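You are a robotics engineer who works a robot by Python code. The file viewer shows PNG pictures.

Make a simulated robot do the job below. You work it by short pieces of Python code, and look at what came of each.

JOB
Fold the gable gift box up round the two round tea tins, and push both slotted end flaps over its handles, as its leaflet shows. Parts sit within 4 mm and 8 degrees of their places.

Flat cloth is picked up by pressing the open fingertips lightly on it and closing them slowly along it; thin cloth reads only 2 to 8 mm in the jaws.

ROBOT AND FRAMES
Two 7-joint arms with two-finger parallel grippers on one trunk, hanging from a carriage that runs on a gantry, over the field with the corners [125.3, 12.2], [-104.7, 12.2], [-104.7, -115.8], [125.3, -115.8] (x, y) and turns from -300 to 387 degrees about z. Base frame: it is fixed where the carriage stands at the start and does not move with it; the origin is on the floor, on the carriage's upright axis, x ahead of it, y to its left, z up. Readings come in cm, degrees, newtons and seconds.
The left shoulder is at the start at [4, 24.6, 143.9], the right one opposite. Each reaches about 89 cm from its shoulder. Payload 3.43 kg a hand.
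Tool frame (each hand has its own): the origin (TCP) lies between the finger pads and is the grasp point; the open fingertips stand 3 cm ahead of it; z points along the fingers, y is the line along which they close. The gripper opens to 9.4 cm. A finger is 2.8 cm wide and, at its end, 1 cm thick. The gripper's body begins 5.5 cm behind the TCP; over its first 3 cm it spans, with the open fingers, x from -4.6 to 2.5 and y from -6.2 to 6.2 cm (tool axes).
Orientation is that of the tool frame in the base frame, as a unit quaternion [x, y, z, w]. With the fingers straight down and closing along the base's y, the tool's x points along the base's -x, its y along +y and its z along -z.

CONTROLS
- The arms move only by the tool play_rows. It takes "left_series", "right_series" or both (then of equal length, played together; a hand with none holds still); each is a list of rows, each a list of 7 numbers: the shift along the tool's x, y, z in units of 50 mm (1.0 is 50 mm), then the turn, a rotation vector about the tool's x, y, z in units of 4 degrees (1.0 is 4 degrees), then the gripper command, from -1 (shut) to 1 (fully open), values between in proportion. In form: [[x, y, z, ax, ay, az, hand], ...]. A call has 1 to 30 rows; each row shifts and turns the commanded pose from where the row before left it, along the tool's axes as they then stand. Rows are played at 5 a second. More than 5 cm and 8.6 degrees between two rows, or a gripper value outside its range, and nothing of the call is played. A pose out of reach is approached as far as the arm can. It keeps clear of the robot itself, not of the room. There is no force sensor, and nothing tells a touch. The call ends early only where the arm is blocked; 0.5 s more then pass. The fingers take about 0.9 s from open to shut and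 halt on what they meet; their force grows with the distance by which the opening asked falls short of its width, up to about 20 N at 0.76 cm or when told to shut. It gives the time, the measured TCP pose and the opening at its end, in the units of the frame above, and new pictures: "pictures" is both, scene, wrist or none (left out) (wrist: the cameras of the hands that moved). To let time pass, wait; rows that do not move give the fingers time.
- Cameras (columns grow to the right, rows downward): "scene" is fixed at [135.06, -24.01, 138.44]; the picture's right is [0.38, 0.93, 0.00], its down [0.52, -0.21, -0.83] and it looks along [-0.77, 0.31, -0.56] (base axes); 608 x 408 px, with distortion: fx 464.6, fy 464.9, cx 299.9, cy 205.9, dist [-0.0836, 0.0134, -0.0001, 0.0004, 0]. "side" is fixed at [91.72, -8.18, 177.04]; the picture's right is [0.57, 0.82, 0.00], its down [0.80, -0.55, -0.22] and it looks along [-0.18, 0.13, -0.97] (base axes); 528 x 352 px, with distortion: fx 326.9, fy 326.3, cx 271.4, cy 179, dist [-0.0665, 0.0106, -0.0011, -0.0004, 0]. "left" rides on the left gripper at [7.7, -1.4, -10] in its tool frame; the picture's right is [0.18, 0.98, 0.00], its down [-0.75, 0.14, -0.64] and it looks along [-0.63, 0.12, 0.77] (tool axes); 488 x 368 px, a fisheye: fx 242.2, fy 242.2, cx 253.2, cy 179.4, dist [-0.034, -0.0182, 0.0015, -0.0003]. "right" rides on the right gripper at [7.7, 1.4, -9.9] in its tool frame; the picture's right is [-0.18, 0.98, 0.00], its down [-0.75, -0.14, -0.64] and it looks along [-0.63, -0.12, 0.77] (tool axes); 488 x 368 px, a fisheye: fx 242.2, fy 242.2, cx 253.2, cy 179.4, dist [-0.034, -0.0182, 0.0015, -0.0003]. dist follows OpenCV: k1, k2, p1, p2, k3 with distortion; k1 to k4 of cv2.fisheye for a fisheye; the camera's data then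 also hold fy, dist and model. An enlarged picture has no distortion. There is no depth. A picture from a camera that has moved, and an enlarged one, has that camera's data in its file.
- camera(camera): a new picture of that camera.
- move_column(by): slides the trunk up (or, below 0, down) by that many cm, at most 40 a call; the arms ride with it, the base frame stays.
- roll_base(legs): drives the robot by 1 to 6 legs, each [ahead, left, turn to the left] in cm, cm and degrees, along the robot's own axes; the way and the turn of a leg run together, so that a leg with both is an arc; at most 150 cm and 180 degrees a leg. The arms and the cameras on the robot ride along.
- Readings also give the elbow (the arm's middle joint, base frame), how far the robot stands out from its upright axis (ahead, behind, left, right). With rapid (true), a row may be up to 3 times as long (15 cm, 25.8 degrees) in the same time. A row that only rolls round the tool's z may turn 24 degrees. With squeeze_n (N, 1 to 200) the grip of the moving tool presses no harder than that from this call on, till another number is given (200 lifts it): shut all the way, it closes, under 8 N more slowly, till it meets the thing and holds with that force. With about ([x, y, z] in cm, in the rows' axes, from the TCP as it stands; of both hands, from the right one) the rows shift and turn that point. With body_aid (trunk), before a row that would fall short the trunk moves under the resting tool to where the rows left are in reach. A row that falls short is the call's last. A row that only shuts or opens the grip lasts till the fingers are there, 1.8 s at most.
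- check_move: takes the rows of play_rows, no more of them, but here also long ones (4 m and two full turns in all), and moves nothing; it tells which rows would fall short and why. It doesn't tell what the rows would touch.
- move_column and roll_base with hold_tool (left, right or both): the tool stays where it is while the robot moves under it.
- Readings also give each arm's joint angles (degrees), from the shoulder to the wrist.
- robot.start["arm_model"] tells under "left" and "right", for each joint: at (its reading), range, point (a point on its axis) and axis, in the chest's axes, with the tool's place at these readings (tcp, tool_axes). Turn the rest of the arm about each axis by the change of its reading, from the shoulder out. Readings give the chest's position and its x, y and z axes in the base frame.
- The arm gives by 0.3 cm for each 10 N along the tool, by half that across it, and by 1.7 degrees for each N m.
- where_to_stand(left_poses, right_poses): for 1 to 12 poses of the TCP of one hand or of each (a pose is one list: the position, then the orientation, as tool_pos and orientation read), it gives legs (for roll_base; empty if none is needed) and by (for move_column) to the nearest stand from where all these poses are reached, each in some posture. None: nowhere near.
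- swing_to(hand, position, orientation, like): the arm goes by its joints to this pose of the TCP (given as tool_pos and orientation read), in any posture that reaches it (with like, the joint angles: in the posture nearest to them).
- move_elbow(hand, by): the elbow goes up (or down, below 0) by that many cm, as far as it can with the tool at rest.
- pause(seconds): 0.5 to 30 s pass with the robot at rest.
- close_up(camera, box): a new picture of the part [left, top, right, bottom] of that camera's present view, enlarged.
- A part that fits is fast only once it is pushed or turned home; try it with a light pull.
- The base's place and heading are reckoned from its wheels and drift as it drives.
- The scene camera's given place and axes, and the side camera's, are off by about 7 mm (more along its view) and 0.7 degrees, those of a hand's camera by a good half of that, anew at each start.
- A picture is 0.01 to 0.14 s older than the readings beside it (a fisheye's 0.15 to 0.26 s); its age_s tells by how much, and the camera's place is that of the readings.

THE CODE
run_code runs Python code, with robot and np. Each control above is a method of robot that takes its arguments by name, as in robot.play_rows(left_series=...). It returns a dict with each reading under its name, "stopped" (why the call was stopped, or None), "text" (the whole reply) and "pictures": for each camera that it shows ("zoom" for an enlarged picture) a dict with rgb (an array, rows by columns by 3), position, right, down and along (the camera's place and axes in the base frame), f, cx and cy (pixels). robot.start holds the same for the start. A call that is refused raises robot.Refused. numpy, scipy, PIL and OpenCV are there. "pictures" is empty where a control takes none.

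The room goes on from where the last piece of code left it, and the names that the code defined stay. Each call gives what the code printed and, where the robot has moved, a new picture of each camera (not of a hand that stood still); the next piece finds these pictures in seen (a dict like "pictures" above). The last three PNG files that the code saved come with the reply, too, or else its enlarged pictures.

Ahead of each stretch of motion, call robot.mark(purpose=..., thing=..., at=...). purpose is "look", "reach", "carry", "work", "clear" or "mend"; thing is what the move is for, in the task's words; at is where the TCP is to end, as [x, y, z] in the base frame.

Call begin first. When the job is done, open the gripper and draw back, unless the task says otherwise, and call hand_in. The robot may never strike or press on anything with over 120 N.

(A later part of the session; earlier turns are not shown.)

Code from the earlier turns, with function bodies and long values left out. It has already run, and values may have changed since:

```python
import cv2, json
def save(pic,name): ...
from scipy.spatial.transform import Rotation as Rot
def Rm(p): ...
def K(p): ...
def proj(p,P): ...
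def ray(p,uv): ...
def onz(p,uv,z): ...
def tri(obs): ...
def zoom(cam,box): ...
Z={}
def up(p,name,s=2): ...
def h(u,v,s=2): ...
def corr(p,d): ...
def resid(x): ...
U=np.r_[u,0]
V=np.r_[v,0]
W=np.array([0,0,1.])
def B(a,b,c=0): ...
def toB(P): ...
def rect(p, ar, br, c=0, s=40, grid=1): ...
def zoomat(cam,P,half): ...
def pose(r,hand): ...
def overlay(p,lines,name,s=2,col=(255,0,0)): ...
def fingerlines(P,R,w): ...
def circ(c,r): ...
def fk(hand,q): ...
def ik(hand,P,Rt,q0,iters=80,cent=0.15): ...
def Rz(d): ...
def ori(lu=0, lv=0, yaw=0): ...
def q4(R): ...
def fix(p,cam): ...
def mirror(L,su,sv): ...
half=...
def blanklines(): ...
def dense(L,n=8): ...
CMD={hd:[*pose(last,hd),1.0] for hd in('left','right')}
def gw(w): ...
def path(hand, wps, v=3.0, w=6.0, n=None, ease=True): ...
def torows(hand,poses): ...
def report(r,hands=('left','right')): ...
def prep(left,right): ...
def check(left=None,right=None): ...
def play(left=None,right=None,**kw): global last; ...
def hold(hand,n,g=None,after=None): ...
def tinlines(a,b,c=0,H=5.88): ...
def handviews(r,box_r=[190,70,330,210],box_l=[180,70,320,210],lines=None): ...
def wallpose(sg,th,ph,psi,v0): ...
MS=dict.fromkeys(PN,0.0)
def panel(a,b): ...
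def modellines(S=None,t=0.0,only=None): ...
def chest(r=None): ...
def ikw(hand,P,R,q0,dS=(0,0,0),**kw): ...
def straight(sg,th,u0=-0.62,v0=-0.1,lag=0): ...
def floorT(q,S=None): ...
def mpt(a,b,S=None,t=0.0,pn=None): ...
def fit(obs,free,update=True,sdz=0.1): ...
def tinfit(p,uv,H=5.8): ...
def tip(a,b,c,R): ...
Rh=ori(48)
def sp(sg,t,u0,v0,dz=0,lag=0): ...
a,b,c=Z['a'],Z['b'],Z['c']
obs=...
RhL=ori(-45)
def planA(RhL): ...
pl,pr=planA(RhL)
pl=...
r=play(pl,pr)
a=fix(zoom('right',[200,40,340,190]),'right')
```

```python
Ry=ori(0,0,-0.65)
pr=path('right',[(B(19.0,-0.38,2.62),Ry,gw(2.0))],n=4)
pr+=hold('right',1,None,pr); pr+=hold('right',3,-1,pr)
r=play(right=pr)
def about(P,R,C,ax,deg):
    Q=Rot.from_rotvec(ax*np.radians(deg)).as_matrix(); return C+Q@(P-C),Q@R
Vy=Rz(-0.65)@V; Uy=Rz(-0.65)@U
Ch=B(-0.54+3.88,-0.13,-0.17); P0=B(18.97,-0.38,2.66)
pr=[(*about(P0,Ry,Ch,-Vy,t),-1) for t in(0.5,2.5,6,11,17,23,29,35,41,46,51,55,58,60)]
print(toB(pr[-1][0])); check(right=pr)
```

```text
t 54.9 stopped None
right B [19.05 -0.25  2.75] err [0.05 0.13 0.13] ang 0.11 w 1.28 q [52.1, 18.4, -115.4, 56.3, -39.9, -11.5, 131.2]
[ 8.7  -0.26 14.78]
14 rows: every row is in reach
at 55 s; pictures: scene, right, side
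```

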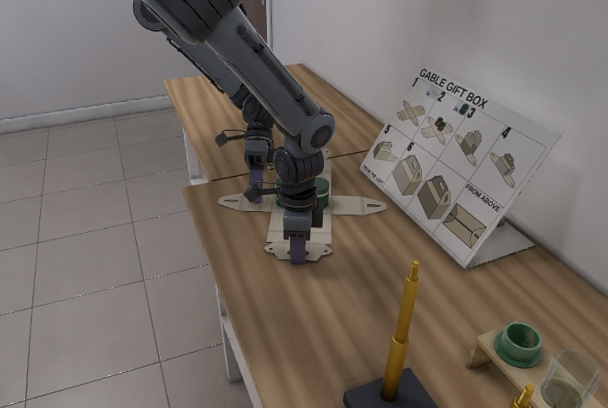

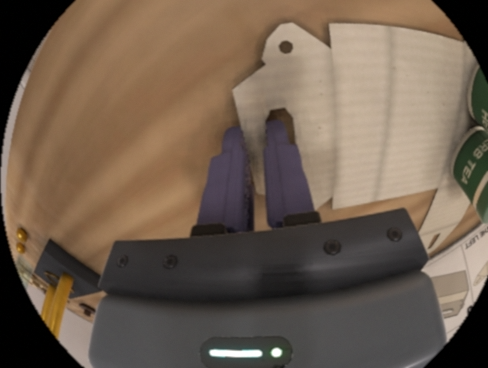

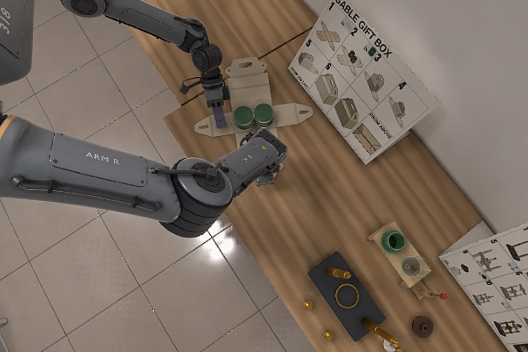

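```python
pr=[(*about(P0,Ry,Ch,-Vy,t),-1) for t in(0.5,2.5,6,10,14.5,19,23.5,28,32.5,37,41.5,46,50,54,57,59,60)]
robot.mark(purpose='work',thing='right long wall of the gift box',at=[float(x) for x in pr[-1][0]])
r=play(right=pr); report(r,['left']); print(r['right_elbow'])
S=dict(MS); S.update({'W+':61})
Z['a']=fix(zoom('scene',[212,120,392,270]),'scene'); overlay(Z['a'],modellines(S),'a.png')
```

```text
t 60.9 stopped None
right B [ 8.68 -0.1  15.07] err [-0.03  0.16  0.29] ang 0.25 w 1.28 q [33.3, -13.8, -68.8, 29.4, -14.8, -108.3, 70.3]
t 60.9 stopped None
left B [ -1.51 -10.91   2.68] err [-0.19 -0.21  0.11] ang 0.24 w 0.02 q [-1.2, -3.7, 1.5, 52.6, -55.2, -36.5, 38.9]
[58.4, -10.95, 124.32]
at 61 s; pictures: scene, right, side, a.png
```

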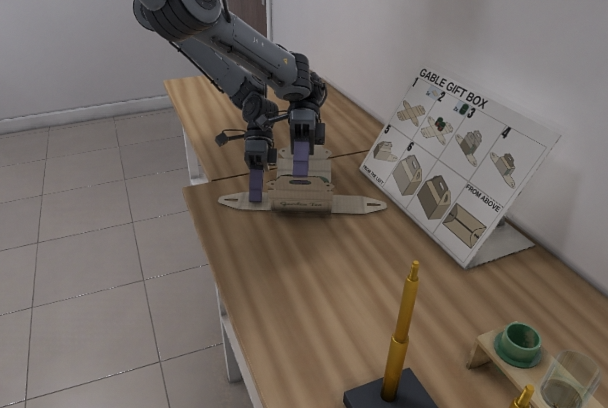

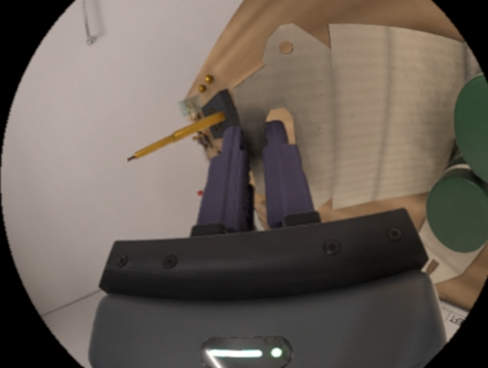

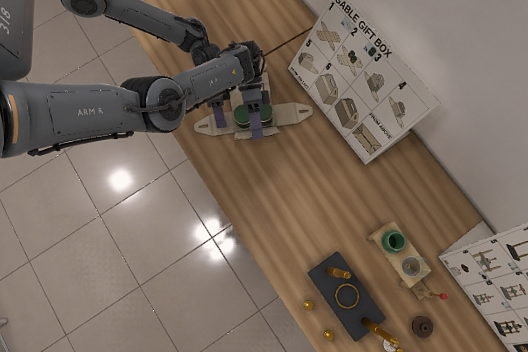

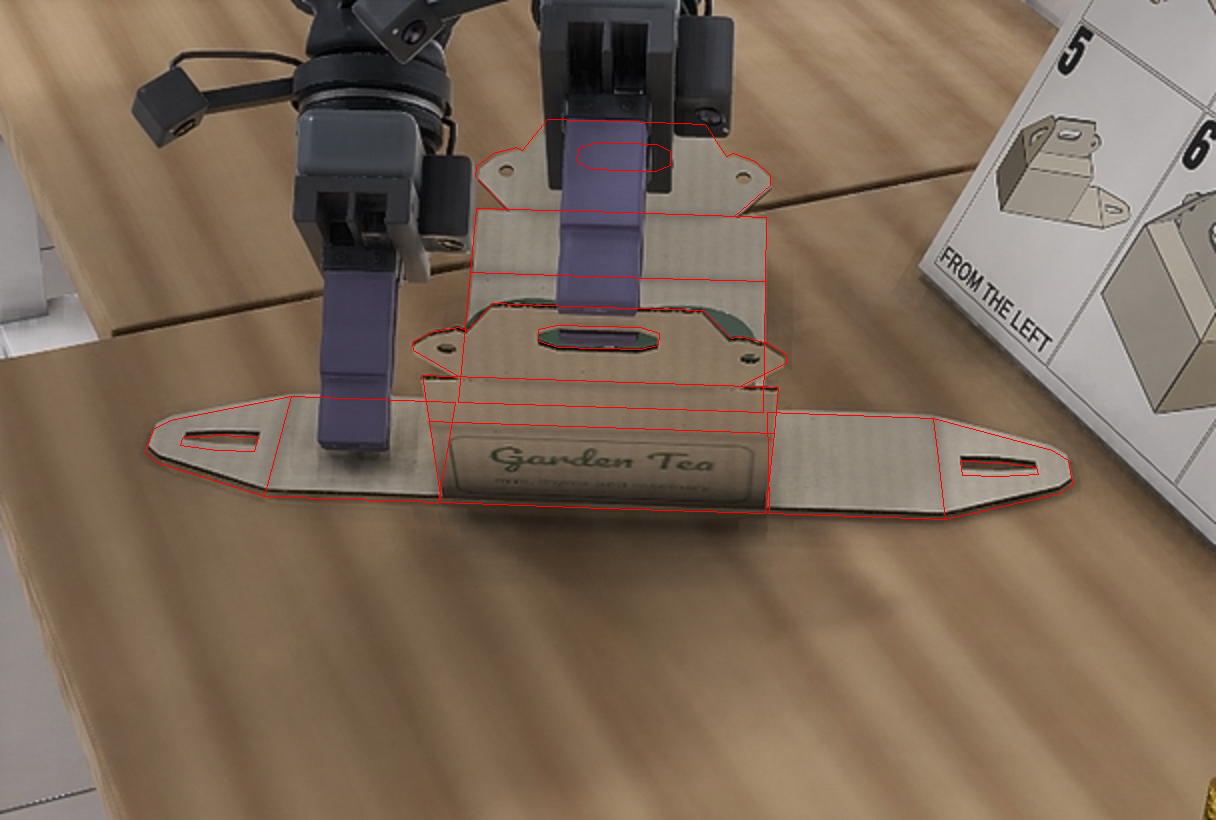

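```python
robot.mark(purpose='clear',thing='right long wall of the gift box',at=[float(x) for x in CMD['right'][0]])
r=play(right=hold('right',3,gw(2.0)))
Z['a']=fix(zoom('scene',[212,120,392,270]),'scene'); up(Z['a'],'a.png')
Z['b']=fix(zoom('right',[200,10,440,250]),'right'); up(Z['b'],'b.png')
Z['c']=fix(zoom('left',[70,90,250,250]),'left'); up(Z['c'],'c.png')
```

```text
t 62.3 stopped None
right B [ 8.68 -0.11 15.06] err [-0.02  0.15  0.28] ang 0.25 w 1.99 q [33.3, -13.8, -68.9, 29.3, -14.8, -108.3, 70.4]
at 62 s; pictures: scene, right, side, a.png, b.png, c.png
```

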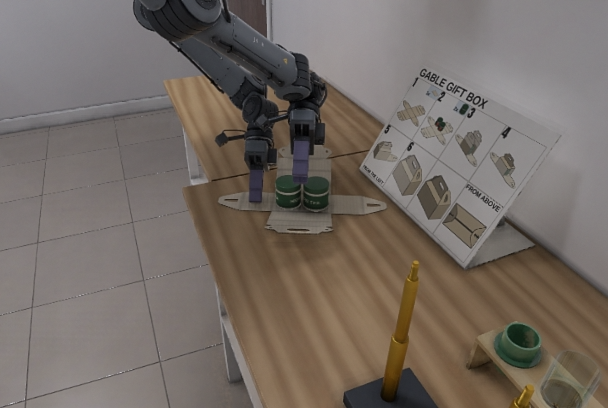

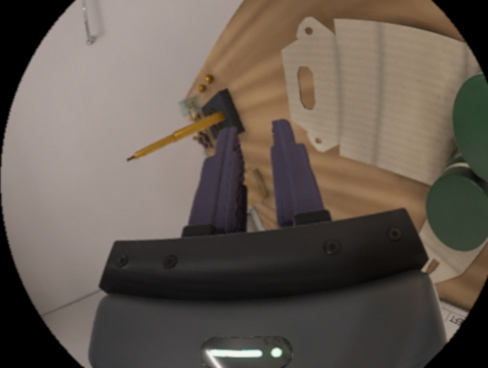

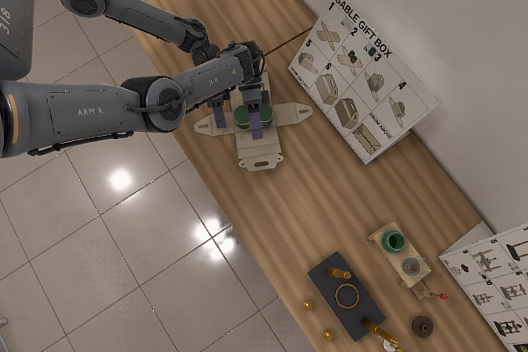

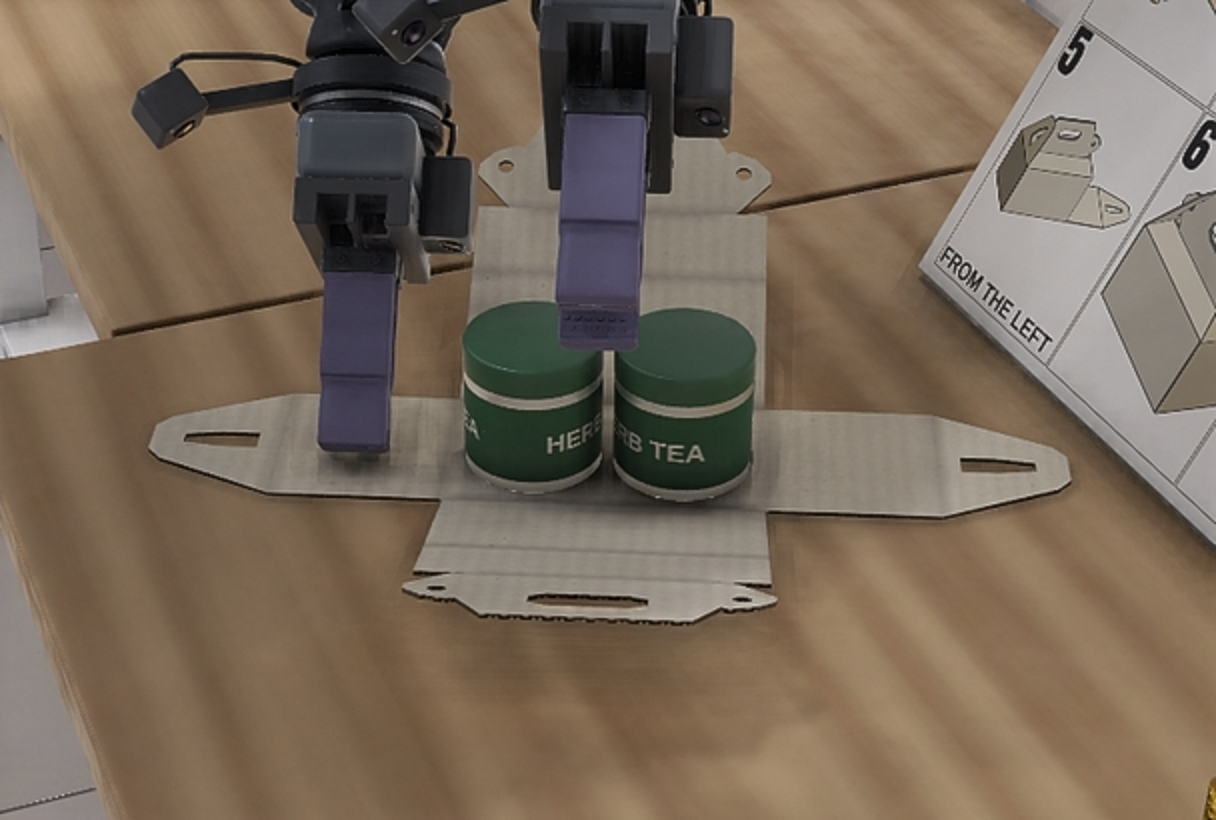

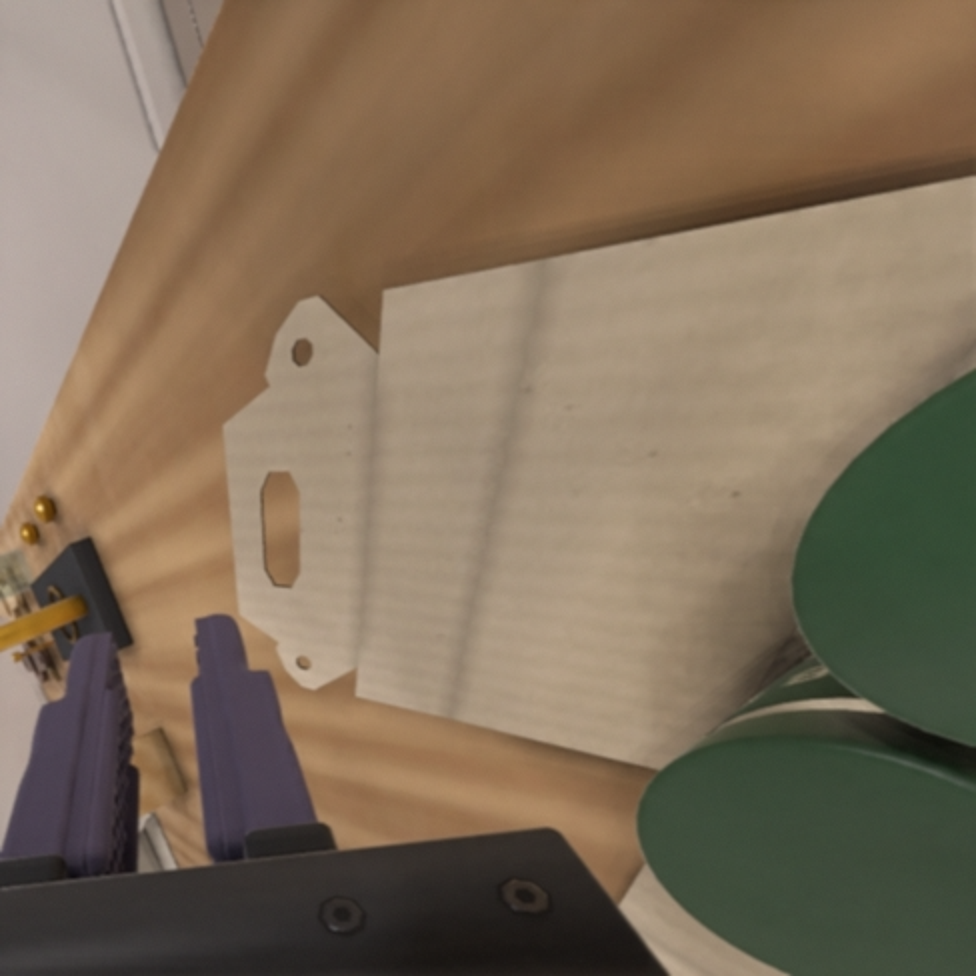

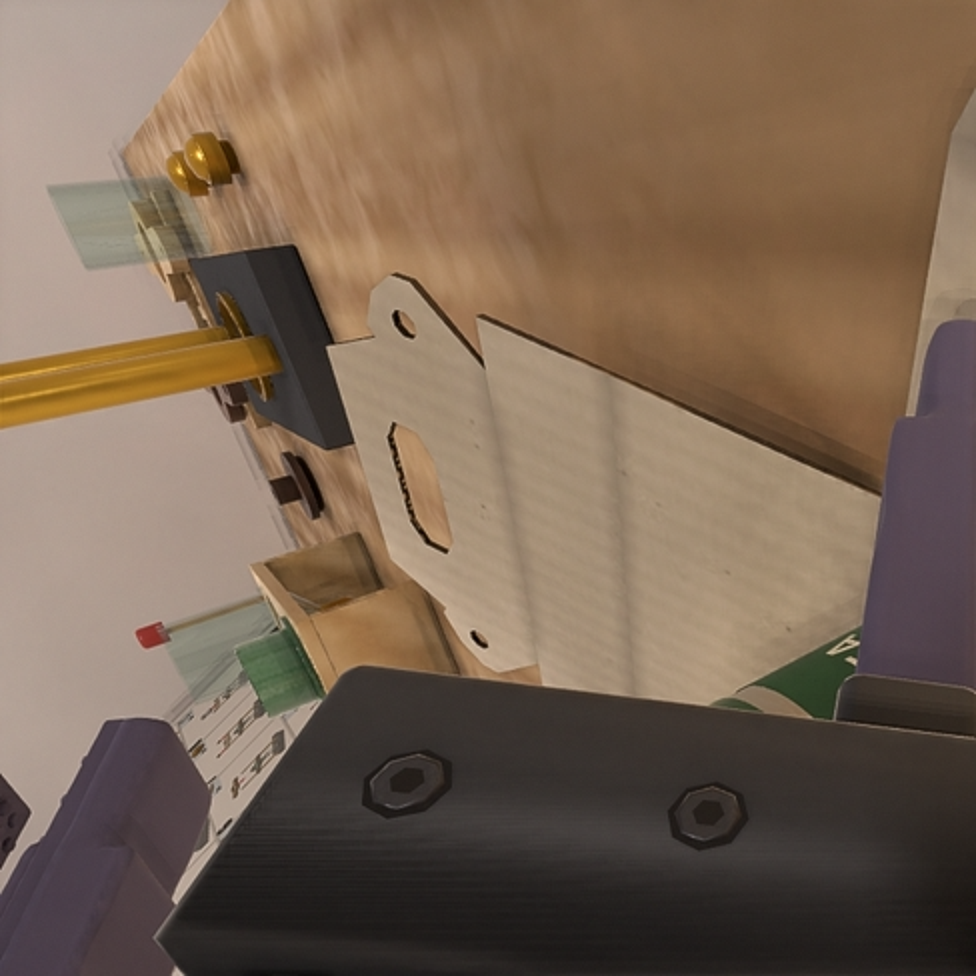

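```python
a,b,c=Z['a'],Z['b'],Z['c']
MS.update({'W+':22})
obs=[(a,(479,206),(-14.73,-6.68)),(a,(767,215),(-14.73,6.68)),(a,(506,165),(-17.15,-5.57)),(a,(744,173),(-17.15,5.57)),(a,(766,409),(-3.87,6.72)),(a,(766,511),(3.87,6.72)),(a,(440,499),(3.87,-6.72)),(a,(933,415),(-3.83,14.1)),(a,(945,515),(3.83,14.1)),(a,(265,491),(3.83,-14.1)),(a,(290,394),(-3.83,-14.1)),
(a,(414,571),(14.73,-6.68)),(a,(771,584),(14.73,6.68)),(a,(436,588),(17.15,-5.57)),(a,(742,599),(17.15,5.57)),(a,(481,614),(20.25,-3.75)),(a,(694,621),(20.25,3.75)),
(b,(383,290),(14.73,-6.68)),(b,(302,352),(17.15,-5.57)),(b,(223,426),(20.25,-3.75)),(b,(356,695),(14.73,6.68)),(b,(304,662),(17.15,5.57)),
(c,(477,318),(14.73,-6.68)),(c,(402,324),(17.15,-5.57)),(c,(328,347),(20.25,-3.75)),(c,(478,639),(17.15,5.57))]
fit(obs,['du','dv','yaw','dz','W+','R+','H+','W-'])
print(tinfit(a,(533,337)),tinfit(a,(686,344)))
```

```text
{'du': (-0.76, 0.12), 'dv': (-0.1, 0.02), 'yaw': (-0.85, 0.07), 'dz': (0.05, 0.08), 'W+': (16.79, 5.59), 'R+': (11.0, 16.11), 'H+': (-6.11, 10.65), 'W-': (23.1, 0.38)}
res [0.05 0.02 0.03 0.02 0.07 0.03 0.05 0.03 0.07 0.03 0.1  0.06 0.02 0.01 0.02 0.11 0.1  0.13 0.12 0.05 0.04 0.07 0.05 0.1  0.01 0.09]
[ 0.27 -3.14] [0.41 3.19]
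at 62 s; pictures: none, as the robot has not moved
```

```python
MS.update({'W+':21.5,'R+':0,'H+':0,'du':-0.68})
rng=np.random.default_rng(0)
def best(hand,P,R,dS,seeds):
    res=[ikw(hand,P,R,q0,dS,iters=50) for q0 in seeds]
    ok=[x for x in res if x[1]<0.2]
    return max(ok,key=lambda x:x[2]) if ok else min(res,key=lambda x:x[1])
seeds=[[35,20,-70,70,-50,-30,110],[5,10,-12,76,-46,-73,57],[50,20,-100,60,-50,-10,-50],[20,10,-40,60,-40,-60,-110]]
poses=[('left','push0',tip(-12,0,7,ori(-55)),ori(-55)),('left','push1',tip(1,0,14,ori(-45)),ori(-45)),('left','hold',B(-0.7,0,10.5),ori()),('left','hold+20',B(-0.7,1,10.5),ori(0,20)),('left','hold180',B(-0.7,1,10.5),ori(0,0,180)),
('right','push0',tip(17,0,3,ori(58)),ori(58)),('right','push1',tip(2,0,11,ori(50)),ori(50)),('right','near pinch',B(-0.7,-12.5,2.7),ori()),('right','near lift',B(-0.7,-9.5,8),ori(0,-5)),
('right','near side',tip(0,-14,3,ori(55)),ori(55)),('right','near side2',tip(0,-7,11,ori(55)),ori(55)),
('right','far pinch',B(-0.7,12.5,2.7),ori(0,0,180)),('right','far lift',B(-0.7,9.5,8),ori(0,0,180)),('right','far side',tip(0,14,3,ori(55)),ori(55)),('right','far side2',tip(0,7,11,ori(55)),ori(55))]
for dS in((0,0,-7),(0,0,-12),(0,0,-16),(0,8,-7)):
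    print(dS)
    for hd,n,P,R in poses:
        q,e,m=best(hd,P,R,dS,seeds); print('  ',hd,n,np.round(q),round(e,1),round(m))
```

```text
(0, 0, -7)
   left push0 [ 28.  39. -61.  69. -49.  21.  96.] 0.0 35
   left push1 [ 29.  31. -57.  88. -54.  -9. 114.] 0.0 30
   left hold [ 10.  -4. -26.  79. -38. -89.  64.] 0.0 19
   left hold+20 [  19.  -16.   -7.   59.  -37. -103.   53.] 0.0 7
   left hold180 [  62.    7. -103.   70.  -65.  -21.  -28.] 0.0 19
   right push0 [ 33.  34. -70.  48. -49.  37.  87.] 0.0 35
   right push1 [ 28.  31. -57.  81. -50.   1. 106.] 0.0 34
   right near pinch [ 13.   8. -56.  77. -52. -71. 105.] 0.0 31
   right near lift [  6.   7. -46.  88. -44. -82.  90.] 0.0 30
   right near side [ 10.  33. -61.  83. -35.   4.  94.] 0.0 49
   right near side2 [ 18.  34. -56.  91. -44.   0. 105.] 0.0 40
   right far pinch [  38.  -18.  -21.   20.   -0.  -61. -153.] 1.5 5
   right far lift [ 39.  -7. -41.  37. -49. -64. -97.] 0.0 16
   right far side [  38.  -12. -111.    2.   -4.   71. -172.] 28.3 0
   right far side2 [ 38.  22. -60.  59. -52.  13. 101.] 0.0 32
(0, 0, -12)
   left push0 [ 27.  44. -57.  81. -50.  18. 103.] 0.0 34
   left push1 [ 33.  34. -56.  97. -57. -10. 123.] 0.0 27
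   left hold [  6.  -7. -24.  89. -28. -98.  53.] 0.0 16
   left hold+20 [  68.    1. -102.   55.  -79.    5.  146.] 0.0 5
   left hold180 [  70.    9. -107.   80.  -67.  -16.  -19.] 0.0 17
   right push0 [ 31.  42. -64.  65. -50.  31.  93.] 0.0 34
   right push1 [ 29.  35. -56.  90. -53.  -1. 114.] 0.0 31
   right near pinch [ -2.   4. -42.  91. -31. -87.  72.] 0.0 27
   right near lift [ -1.   4. -41.  99. -29. -92.  69.] 0.0 23
   right near side [ 10.  37. -59.  94. -37.  -1. 100.] 0.0 47
   right near side2 [ 18.  38. -54. 100. -47.  -3. 112.] 0.0 37
   right far pinch [  43.  -12.  -36.   25.  -37.  -62. -113.] 0.0 11
   right far lift [  66.   -5. -102.   45.  -66.  -10.  -41.] 0.0 18
   right far side [ 53.   5. -96.  23. -32.  46. 115.] 0.0 21
   right far side2 [ 38.  26. -58.  71. -54.   9. 108.] 0.0 30
(0, 0, -16)
   left push0 [ 27.  48. -55.  89. -51.  16. 108.] 0.0 33
   left push1 [ 37.  36. -57. 102. -59.  -9. 130.] 0.0 25
   left hold [   6.   -8.  -26.   95.  -17. -104.   43.] 0.0 11
   left hold+20 [  74.    3. -106.   65.  -77.   11.  153.] 0.0 7
   left hold180 [  77.    9. -109.   86.  -68.  -11.  -12.] 0.0 16
   right push0 [ 30.  47. -60.  75. -51.  28.  98.] 0.0 33
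   right push1 [ 32.  37. -55.  97. -55.  -2. 120.] 0.0 29
   right near pinch [ -5.   2. -38.  98. -29. -94.  67.] 0.0 21
   right near lift [ -3.   2. -39. 105. -25. -99.  63.] 0.0 16
   right near side [  9.  40. -57. 103. -39.  -4. 105.] 0.0 41
   right near side2 [ 20.  40. -52. 107. -49.  -5. 118.] 0.0 35
   right far pinch [ 43.  -9. -35.  34. -52. -67. -99.] 0.0 14
   right far lift [  72.   -2. -105.   54.  -68.   -7.  -33.] 0.0 16
   right far side [ 52.  11. -73.  34. -52.  28.  99.] 0.0 32
   right far side2 [ 39.  29. -57.  79. -55.   7. 114.] 0.0 29
(0, 8, -7)
   left push0 [ 16.  46. -57.  85. -42.  16.  98.] 0.0 42
   left push1 [ 19.  36. -56. 102. -49. -16. 115.] 0.0 35
   left hold [ -2.   0. -31.  93. -33. -92.  65.] 0.0 23
   left hold+20 [   2.  -13.  -17.   80.  -19. -106.   40.] 0.0 9
   left hold180 [   1.   -2.  -28.   89.  -49.  -91. -103.] 0.0 21
   right push0 [ 20.  43. -63.  68. -44.  29.  89.] 0.0 40
   right push1 [ 17.  37. -56.  95. -45.  -5. 107.] 0.0 39
   right near pinch [  5.  13. -62.  87. -44. -74. 105.] 0.0 36
   right near lift [  3.  13. -56.  97. -45. -83. 101.] 0.0 32
   right near side [  2.  37. -65.  91. -27.   1.  92.] 0.0 53
   right near side2 [  8.  40. -58. 102. -37.  -4. 103.] 0.0 42
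   right far pinch [ 33.  -5. -48.  40. -44. -59. -96.] 0.0 18
   right far lift [  58.    1. -100.   59.  -64.  -22.  -35.] 0.0 20
   right far side [ 40.  11. -71.  34. -46.  26.  92.] 0.0 32
   right far side2 [ 26.  30. -57.  80. -48.   5. 104.] 0.0 36
at 62 s; pictures: none, as the robot has not moved
```

```python
BX=dict(du=-0.68,dv=-0.1,yaw=-0.8)
def Bx(a,b,c=0):
    q=Rz(BX['yaw'])@np.array([a,b,c],float); return B(q[0]+BX['du'],q[1]+BX['dv'],q[2])
def ox(lu=0,lv=0,yaw=0): return Rz(BX['yaw'])@ori(lu,lv,yaw)
def Lc(a,z,lean,w=9.39,b=-1.8):
    R=ox(-lean); return Bx(a,b,z)-R@np.array([0,w/2,3]),R,gw(w)
def Rc_(a,z,lean,b=-1.8):
    R=ox(lean); return Bx(a,b,z)-R@np.array([0,0.85,2.9]),R,-1
def pol(r,be): return 3.88+r*np.cos(np.radians(be)), r*np.sin(np.radians(be))-0.1
def tipx(a,b,c,R): return Bx(a,b,c)-3*R[:,2]
pl=path('left',[(tipx(-2,-12,3.5,ox(-48)),ox(-48),gw(1)),Lc(-15.5,3.0,58,b=-11.5),Lc(-16.0,2.9,60,b=-6),Lc(-15.8,2.9,60)],v=2.6)
pr=path('right',[(Bx(17,-1,15),ox(-5),-1),Rc_(22,7.5,45),Rc_(20.8,4.9,62)],v=3,w=7)
print(len(pl),len(pr)); check(pl,pr)
```

```text
13 22
22 rows: every row is in reach
at 62 s; pictures: scene, side
```

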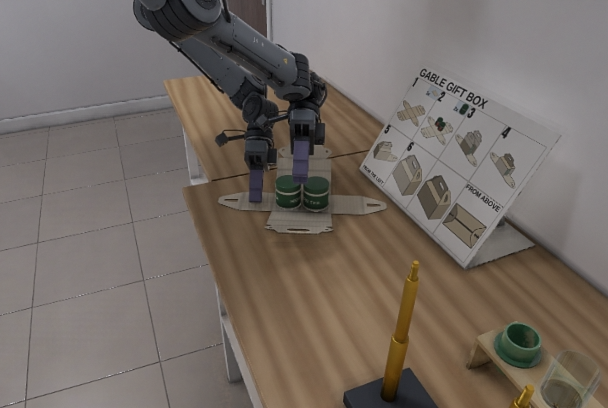

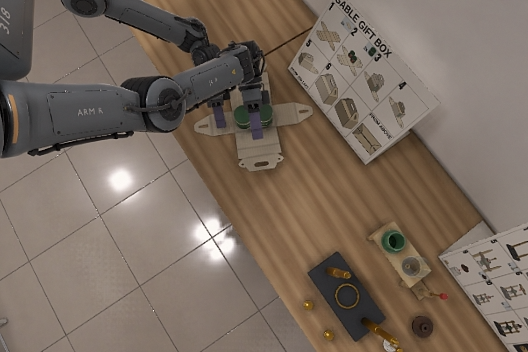

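```python
from scipy.spatial import cKDTree
from matplotlib.path import Path as MPath
```

```text
Traceback (most recent call last):
  File "code52", line 3, in <module>
    from matplotlib.path import Path as MPath
ModuleNotFoundError: No module named 'matplotlib'
at 62 s; pictures: none, as the robot has not moved
```

```python
def boxpts(x,y,z,d=0.5):
    g=[np.linspace(a,b,max(2,int(np.ceil(abs(b-a)/d))+1)) for a,b in(x,y,z)]
    X=np.stack(np.meshgrid(*g,indexing='ij'),-1); m=np.zeros(X.shape[:3],bool); m[[0,-1]]=True; m[:,[0,-1]]=True; m[:,:,[0,-1]]=True
    return X[m]
def handpts(hand,g):
    w=(g+1)/2*9.39; parts={}
    parts['fing']=np.concatenate([boxpts((-1.4,1.4),(s*w/2,s*(w/2+t)),zz,0.3) for s in(-1,1) for t,zz in((1.05,(0,3)),(1.65,(-5.5,0)))])
    yy=max(4.7,w/2+1.5)
    parts['body']=np.concatenate([boxpts((-2.5,2.5),(-yy,yy),(-8.5,-5.5)),boxpts((-2.5,2.5),(-4.7,4.7),(-11.5,-8.5)),boxpts((-4.6,-2.5),(-1.9,1.9),(-11,-6.3))])
    a=np.linspace(0,2*np.pi,30)
    parts['wrist']=np.concatenate([np.c_[rr*np.cos(a),rr*np.sin(a),0*a+z] for rr,zs in((3.7,np.arange(-15,-11,1.)),(4.8,np.arange(-23,-15,1.))) for z in zs])
    sy=1 if hand=='right' else -1
    parts['cam']=np.concatenate([boxpts((6.8,10.8),(sy*1.6-1.8,sy*1.6+1.8),(-13.4,-9.3)),boxpts((3,7),(sy*0.8-1,sy*0.8+1),(-13.5,-11.5))])
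    return parts
def cardpts(S=None):
    S=S or MS; out={}
    full=np.array(half+[(a,-b) for a,b in half[::-1]]+[(-a,-b) for a,b in half]+[(-a,b) for a,b in half[::-1]],np.float32)
    for a in np.arange(-20.25,20.3,0.25):
        for b in np.arange(-19.65,19.7,0.262):
            if cv2.pointPolygonTest(full,(float(a),float(b)),True)>-0.05: out.setdefault(panel(a,b),[]).append((a,b))
    return out
CP=cardpts()
def cloud(S=None):
    S=S or MS; out={}
    for pn,L in CP.items():
        L=np.array(L); o=mpt(0,0,S,0.08,pn) ; a0,b0=L[len(L)//2]
        p0=mpt(a0,b0,S,0.08,pn); ea=(mpt(a0+0.01,b0,S,0.08,pn)-p0)/0.01; eb=(mpt(a0,b0+0.01,S,0.08,pn)-p0)/0.01
        out[pn]=p0+(L[:,:1]-a0)*ea+(L[:,1:]-b0)*eb
    out['tins']=np.concatenate([circ(floorT([0.2,s*3.2,z],S),rr) for s in(-1,1) for z,rr in[(z,2.93) for z in np.arange(0,6,0.49)]+[(5.9,x) for x in(0.5,1,1.5,2,2.5)]])
    return out
A_,B_,C_=np.array([41.7,31.0,78.1]),np.array([85.6,31.6,78.1]),np.array([85.5,46.7,104.8])
LEAF=np.array([A_+s*(B_-A_)+t*(C_-B_) for s in np.linspace(0,1,60) for t in np.linspace(0,1,45)])
POST=np.array([[104.6,2.9,z] for z in np.arange(78,106)])
def clear(hand,poses,S=None,other=None,lim=2.0,each=False):
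    cl=cloud(S); cl['leaf']=LEAF; cl['post']=POST
    tr={k:cKDTree(v) for k,v in cl.items()}; res={}
    for i,(P,R,g) in enumerate(poses):
        if other:
            oh='left' if hand=='right' else 'right'; Po,Ro,go=other[min(i,len(other)-1)]
            tr['hand']=cKDTree(np.concatenate(list(handpts(oh,go).values()))@Ro.T+Po)
        for pn,X in handpts(hand,g).items():
            X=X@R.T+P
            ds={k:t.query(X,distance_upper_bound=lim+1)[0].min() for k,t in tr.items()}
            on=X[:,1]>-12.6; ds['table']=(X[on,2]-77.97).min() if on.any() else 9
            for k,d in ds.items():
                if d<lim and d<res.get((pn,k),(9,))[0]: res[(pn,k)]=(round(float(d),2),i)
    print(hand,res)
clear('left',pl,other=pr); 
pr2=path('right',[(Bx(17,-1,15),ox(-5),-1),Rc_(22,7.5,45),Rc_(20.8,4.9,62),Rc_(15.9,2.5,62)],v=3,w=7)
clear('right',pr2)
```

```text
left {('fing', 'G-'): (1.82, 1), ('fing', 'E-'): (0.06, 0), ('fing', 'table'): (0.33, 0), ('fing', 'H-'): (1.45, 12)}
right {('fing', 'H+'): (0.76, 24), ('fing', 'table'): (1.09, 24), ('body', 'table'): (1.85, 24)}
at 62 s; pictures: none, as the robot has not moved
```

```python
robot.mark(purpose='reach',thing='long walls of the gift box (from outside)',at=[float(x) for x in Rc_(15.9,2.5,62)[0]])
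pl=path('left',[(tipx(-2,-12,3.5,ox(-48)),ox(-48),gw(1)),Lc(-15.5,3.0,58,b=-11.5),Lc(-16.0,2.9,60,b=-6),Lc(-15.8,2.9,60)],n=20)
r=play(pl,pr)
r=robot.move_column(by=-13,hold_tool='both'); last=r; report(r); print(r['chest position'])
Z['a']=fix(zoom('scene',[212,120,392,270]),'scene'); overlay(Z['a'],modellines(),'a.png')
Z['b']=fix(zoom('side',[188,60,322,170]),'side'); overlay(Z['b'],modellines(),'b.png')
```

```text
t 67.4 stopped None
left B [-16.79  -1.68   8.57] err [-0.04 -0.    0.1 ] ang 0.18 w 9.26 q [33.3, 18.6, -54.1, 17.3, -69.3, 33.2, 57.4]
right B [23.23 -2.13  5.44] err [ 0.18  0.1  -0.07] ang 0.13 w 0.0 q [27.0, 8.7, 73.8, 9.1, -25.8, -81.8, -35.4]
t 68.5 stopped None
left B [-16.77  -1.69   8.56] err [-0.01 -0.01  0.09] ang 0.07 w 9.26 q [31.6, 18.0, -36.8, 15.7, -76.1, 18.1, 49.4]
right B [23.25 -2.11  5.45] err [ 0.2   0.12 -0.06] ang 0.23 w 0.0 q [25.9, 8.4, 72.7, 11.1, -38.8, -82.1, -23.0]
[36.05, -26.04, 149.93]
at 69 s; pictures: scene, right, left, side, a.png, b.png
```

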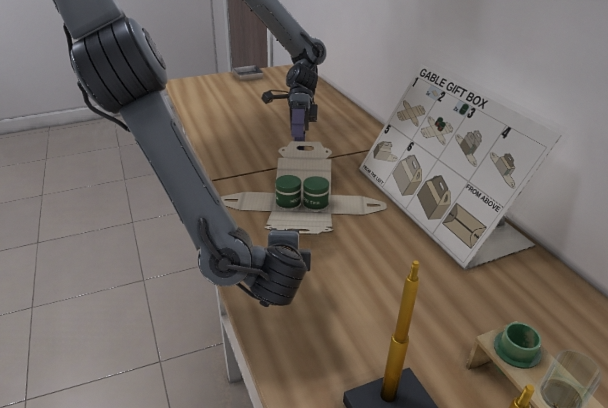

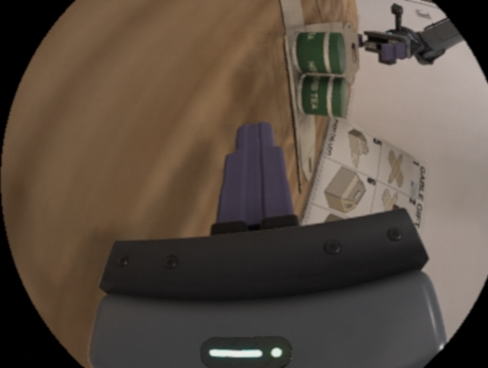

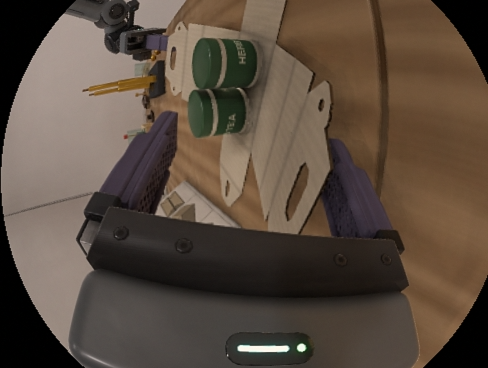

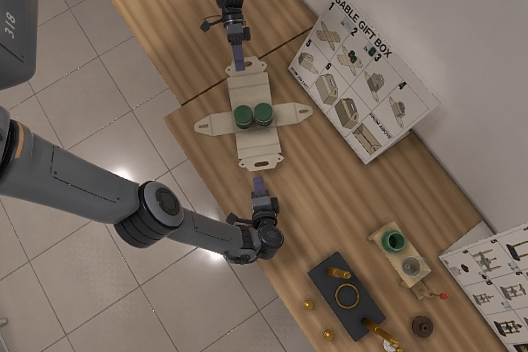

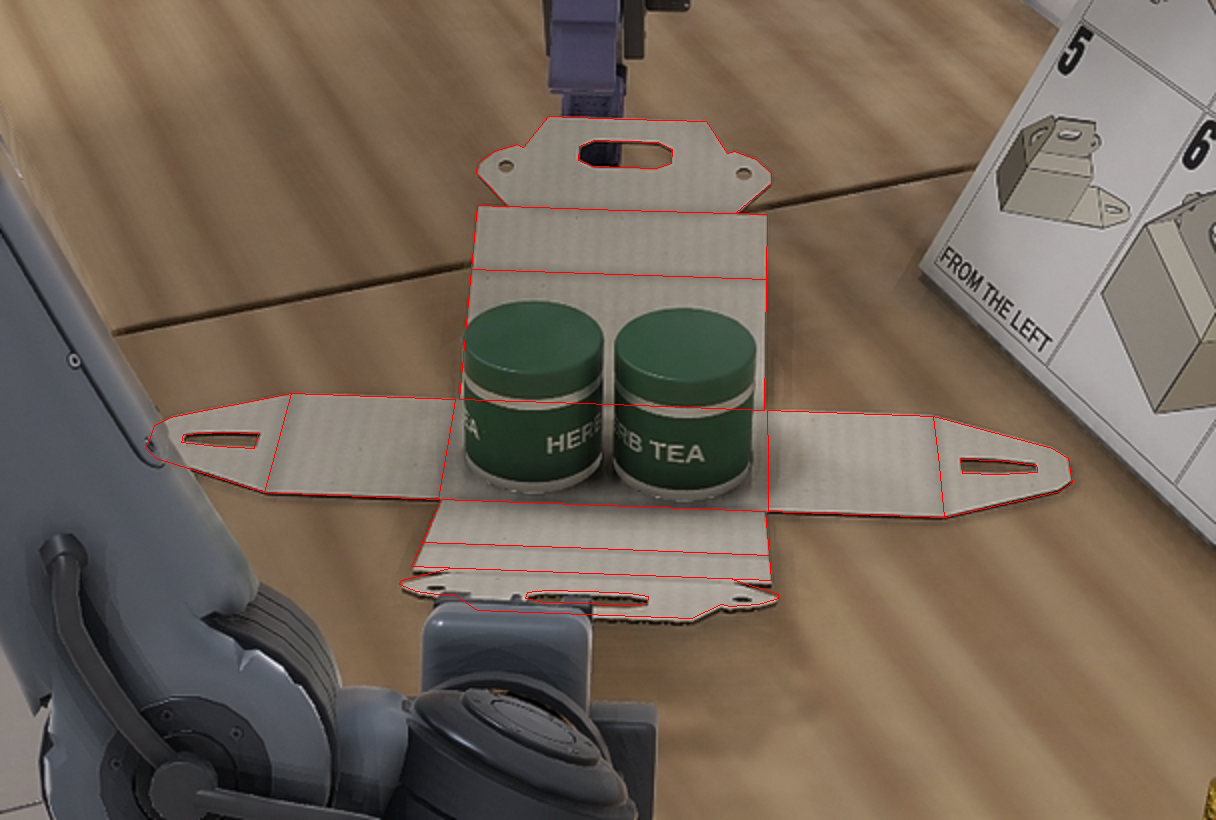

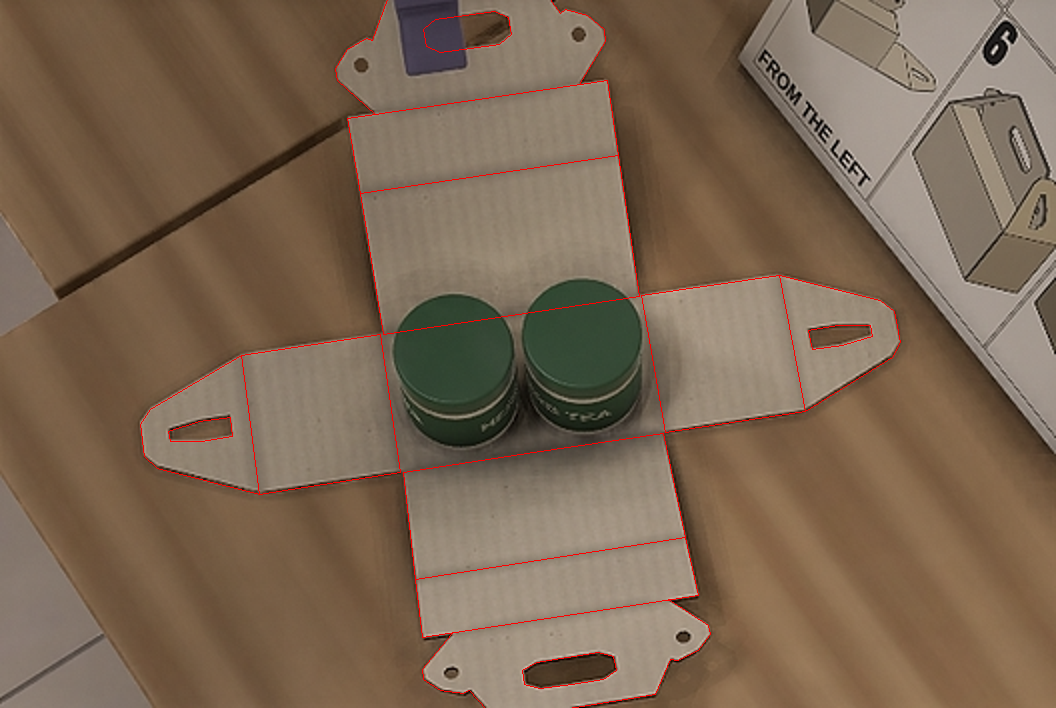

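```python
print(last['text'])
b=Z['b']; print(tinfit(b,(454,349)),tinfit(b,(582,335)))
p=fix(zoom('left',[180,20,300,150]),'left'); up(p,'a.png')
def push(bes,sg):
    out=[]
    for be in bes:
        f=np.clip((be-12)/(104-12),0,1); r_=12.3-0.8*f; ln=np.interp(be,[12,30,70,104],[61,60,52,45]); a,z=pol(r_,be)
        out.append(Lc(-a,z,ln) if sg<0 else Rc_(a,z,ln))
    return out
bes=[15,19,24,30,37,44,51,58,65,72,79,85,90,94,97]
prin=path('right',[Rc_(15.9,2.5,62)],n=4)
prp=prin+push(bes,1); plp=hold('left',4)+push(bes,-1)
check(plp,prp)
```

```text
time: 68.5
left_tool_pos: [37.14, 17.1, 86.84]
left_orientation: [-0.462, 0.732, -0.422, 0.267]
left_gripper_width: 9.26
left_joint angles: [31.6, 18.0, -36.8, 15.7, -76.1, 18.1, 49.4]
left_elbow: [15.87, 9.53, 123.41]
left hand out of reach, approached as far as the arm can: row 1
right_tool_pos: [73.34, 0.04, 83.73]
right_orientation: [-0.457, 0.726, 0.435, -0.274]
right_gripper_width: 0.0
right_joint angles: [25.9, 8.4, 72.7, 11.1, -38.8, -82.1, -23.0]
right_elbow: [73.8, -22.08, 120.47]
trunk travel left (down, up): [-73.1, 5.0]
robot x, y, heading: [36.42, -26.27, 64.9]
stands out: [47.1, 9.4, 45.8, 45.2]
chest position: [36.05, -26.04, 149.93]
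chest axes: [[0.4252, 0.9051, 0.0002], [-0.9051, 0.4252, 0.0], [-0.0001, -0.0001, 1.0]]
[ 0.27 -3.09] [0.53 3.17]
19 rows: right hand would fall short: row 13, 14, 15, 16, 17, 18, 19 (row 13: the arm would meet the robot's body; short by 1.5 cm and 1.0 degrees; another posture of the arm reaches the last pose; with body_aid the robot looks for a place from which the rows are in reach)
at 69 s; pictures: scene, side, a.png
```

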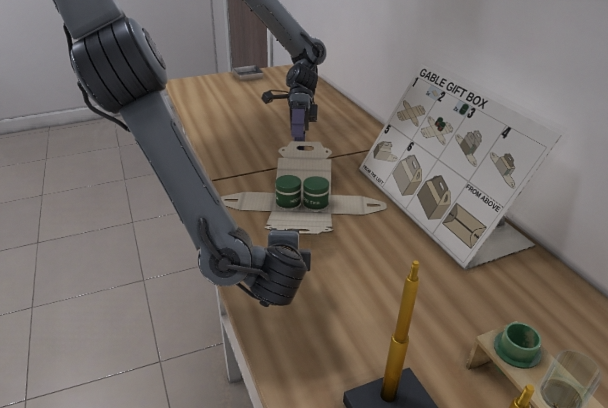

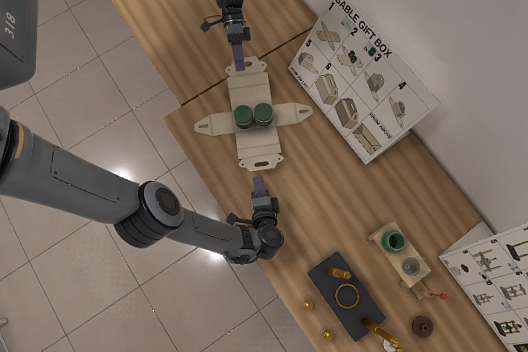

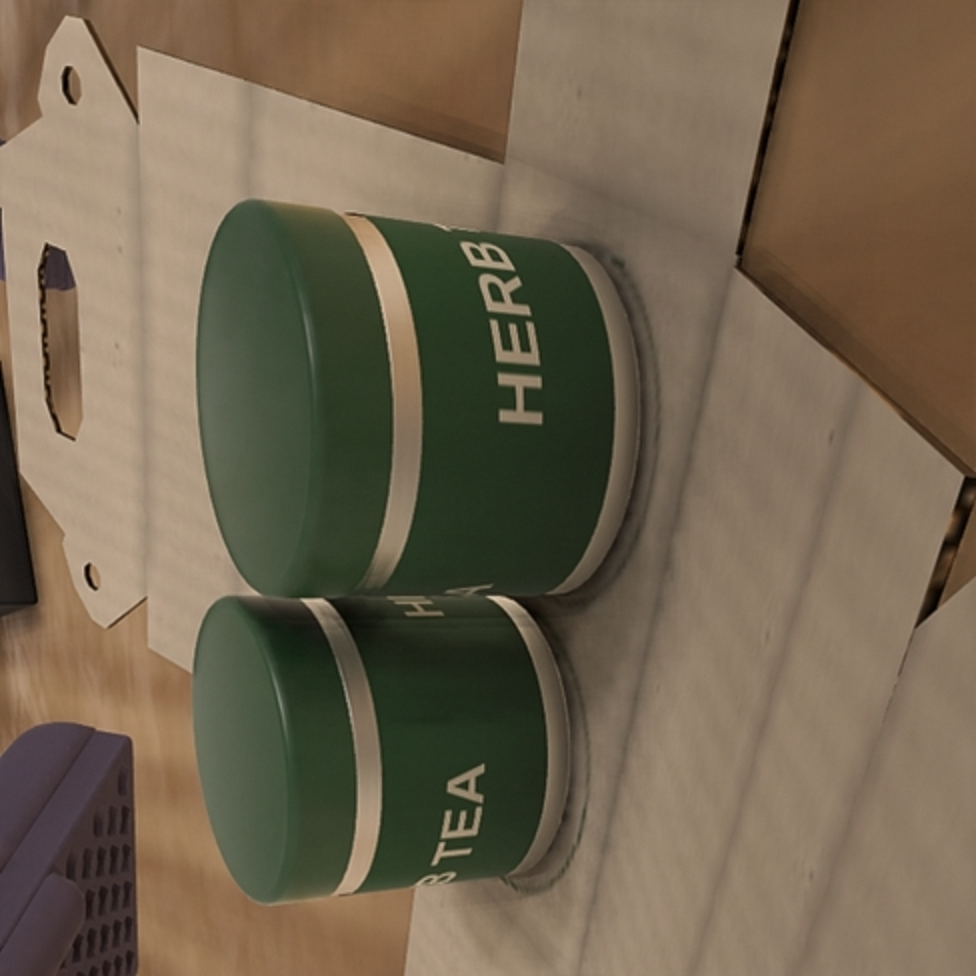

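```python
def selfmotion(hand,q0,P,R,sgn,n=40,step=6,dS=(0,0,0)):
    S,Rc=chest(); S=S+dS[0]*U+dS[1]*V+dS[2]*W
    Pc=Rc.T@(P-S); Rt=Rc.T@R; q=ik(hand,Pc,Rt,q0,iters=30,cent=0)[0]; prev=None; out=[]
    for i in range(n):
        p,Rr,Ps,As=fk(hand,q); J=np.r_[np.cross(As,p-Ps).T/20,As.T]; nv=np.linalg.svd(J)[2][-1]
        if prev is None: nv*=np.sign(nv[2])*sgn
        elif nv@prev<0: nv=-nv
        prev=nv; q,e,m=ik(hand,Pc,Rt,q+nv*step,iters=15,cent=0)
        out.append((q.copy(),e,m,(S+Rc@fk(hand,q)[2][3])))
    return out
for hd in('right','left'):
    P,R=pose(last,hd); print(hd)
    for q,e,m,el in selfmotion(hd,last[hd+'_joint angles'],P,R,-1,n=36,step=9)[::3]: print(np.round(q),round(e,2),round(m),el)
```

```text
right
[ 27.  11.  71.   5. -36. -79. -25.] 0.0 3 [ 75.48 -22.66 121.39]
[ 28.  13.  70.   2. -35. -77. -27.] 0.0 0 [ 76.22 -22.76 121.76]
[ 28.  13.  70.   2. -35. -77. -27.] 0.0 0 [ 76.22 -22.76 121.76]
[ 28.  13.  70.   2. -35. -77. -27.] 0.0 0 [ 76.22 -22.76 121.76]
[ 28.  13.  70.   2. -35. -77. -27.] 0.0 0 [ 76.22 -22.76 121.76]
[ 28.  13.  70.   2. -35. -77. -27.] 0.0 0 [ 76.22 -22.76 121.76]
[ 28.  13.  70.   2. -35. -77. -27.] 0.0 0 [ 76.22 -22.76 121.76]
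[ 28.  13.  70.   2. -35. -77. -27.] 0.0 0 [ 76.22 -22.76 121.76]
[ 28.  13.  70.   2. -35. -77. -27.] 0.0 0 [ 76.22 -22.76 121.76]
[ 28.  13.  70.   2. -35. -77. -27.] 0.0 0 [ 76.22 -22.76 121.76]
[ 28.  13.  70.   2. -35. -77. -27.] 0.0 0 [ 76.22 -22.76 121.76]
[ 28.  13.  70.   2. -35. -77. -27.] 0.0 0 [ 76.22 -22.76 121.76]
left
[ 35.  17. -45.  11. -75.  26.  50.] 0.0 9 [ 17.4    9.91 123.94]
[ 39.  12. -62.   2. -73.  41.  51.] 0.12 0 [ 21.    10.18 124.69]
[ 39.  12. -63.   2. -73.  43.  52.] 0.67 0 [ 21.29  10.13 124.71]
[ 39.  12. -63.   2. -73.  43.  52.] 0.68 0 [ 21.29  10.13 124.71]
[ 39.  12. -63.   2. -73.  43.  52.] 0.68 0 [ 21.29  10.13 124.71]
[ 39.  12. -63.   2. -73.  43.  52.] 0.68 0 [ 21.29  10.13 124.71]
[ 39.  12. -63.   2. -73.  43.  52.] 0.68 0 [ 21.29  10.13 124.71]
[ 39.  12. -63.   2. -73.  43.  52.] 0.68 0 [ 21.29  10.13 124.71]
[ 39.  12. -63.   2. -73.  43.  52.] 0.68 0 [ 21.29  10.13 124.71]
[ 39.  12. -63.   2. -73.  43.  52.] 0.68 0 [ 21.29  10.13 124.71]
[ 39.  12. -63.   2. -73.  43.  52.] 0.68 0 [ 21.29  10.13 124.71]
[ 39.  12. -63.   2. -73.  43.  52.] 0.68 0 [ 21.29  10.13 124.71]
at 69 s; pictures: none, as the robot has not moved
```

```python
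P1,R1,_=Rc_(23.5,13,50); P2,R2,_=Rc_(21.8,17.8,62)
q1,e1,m1=ikw('right',P1,R1,last['right_joint angles'],cent=0.03); print(q1,e1,m1)
for seed in([33,34,-70,48,-49,37,87],[25,35,-45,55,-55,10,85]):
    q2,e2,m2=ikw('right',P2,R2,seed,cent=0.05); print(q2,e2,m2)
    S,Rc=chest()
    for t in np.linspace(0,1,7):
        p,R,Ps,As=fk('right',q1+t*(q2-q1)); print('  ',toB(S+Rc@(p+3*R[:,2])),S+Rc@Ps[5],S+Rc@Ps[4])
for dz in(-2,-5,-9,-12):
    print(dz,ikw('left',*CMD['left'][:2],last['left_joint angles'],(0,0,dz),cent=0.02))
```

```text
[  31.49  -17.92   90.35   66.62  -57.94 -113.38   -9.33] 2.192356782427433e-14 1.6230634440981362
[ 27.53  49.65 -61.32  70.56 -50.54  37.24  93.01] 2.852722596113551e-14 33.45985731973524
   [23.27 -2.24 12.29] [ 88.52  -7.32 104.71] [ 82.66 -12.38 103.6 ]
   [35.76 13.09 18.73] [ 96.89  -2.31 115.17] [ 93.16  -8.75 112.78]
   [39.06 24.83 28.77] [ 98.61   3.09 123.28] [ 97.51  -4.37 121.21]
   [33.26 30.28 34.86] [ 95.86   7.39 125.9 ] [ 97.12  -0.32 125.69]
   [24.18 27.38 32.68] [ 91.77   8.34 122.26] [ 94.56   1.49 124.81]
   [19.06 15.78 24.44] [ 89.11   3.73 114.2 ] [ 92.36  -1.02 119.5 ]
   [21.41 -2.21 17.  ] [ 89.17  -7.62 105.61] [ 92.02  -9.25 112.71]
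[ 24.15  47.38 -53.27  68.62 -57.39  34.06  88.28] 3.0857555364417147e-14 26.611584880182903
   [23.27 -2.24 12.29] [ 88.52  -7.32 104.71] [ 82.66 -12.38 103.6 ]
   [35.29 12.02 17.81] [ 96.45  -2.93 114.2 ] [ 92.7   -9.37 111.86]
   [38.8  23.03 26.69] [ 98.4    1.9  121.49] [ 97.28  -5.57 119.48]
   [33.76 28.2  32.22] [ 96.2    5.8  123.92] [ 97.51  -1.91 123.72]
   [25.34 25.5  30.55] [ 92.49   6.71 120.77] [ 95.45  -0.09 123.26]
   [20.06 14.6  23.53] [ 89.69   2.6  113.57] [ 93.3   -2.02 118.74]
   [21.41 -2.21 17.  ] [ 89.17  -7.62 105.61] [ 92.54  -9.08 112.52]
-2 (array([ 23.1 ,  18.57, -13.33,  28.85, -81.21,  -2.96,  50.8 ]), np.float64(3.104265804986533e-14), np.float64(2.785449105481547))
-5 (array([ 16.38,  20.88, -10.45,  46.48, -83.05,  -4.37,  61.69]), np.float64(2.244482675313976e-14), np.float64(0.9528787872128675))
-9 (array([  31.29,    5.19,   86.59,   10.88,  -84.  , -105.41,   68.47]), np.float64(11.139427114470141), np.float64(0.0))
-12 (array([  32.57,    7.35,   83.81,    8.99,  -84.  , -102.96,   87.48]), np.float64(17.22578325073087), np.float64(0.0))
at 69 s; pictures: none, as the robot has not moved
```

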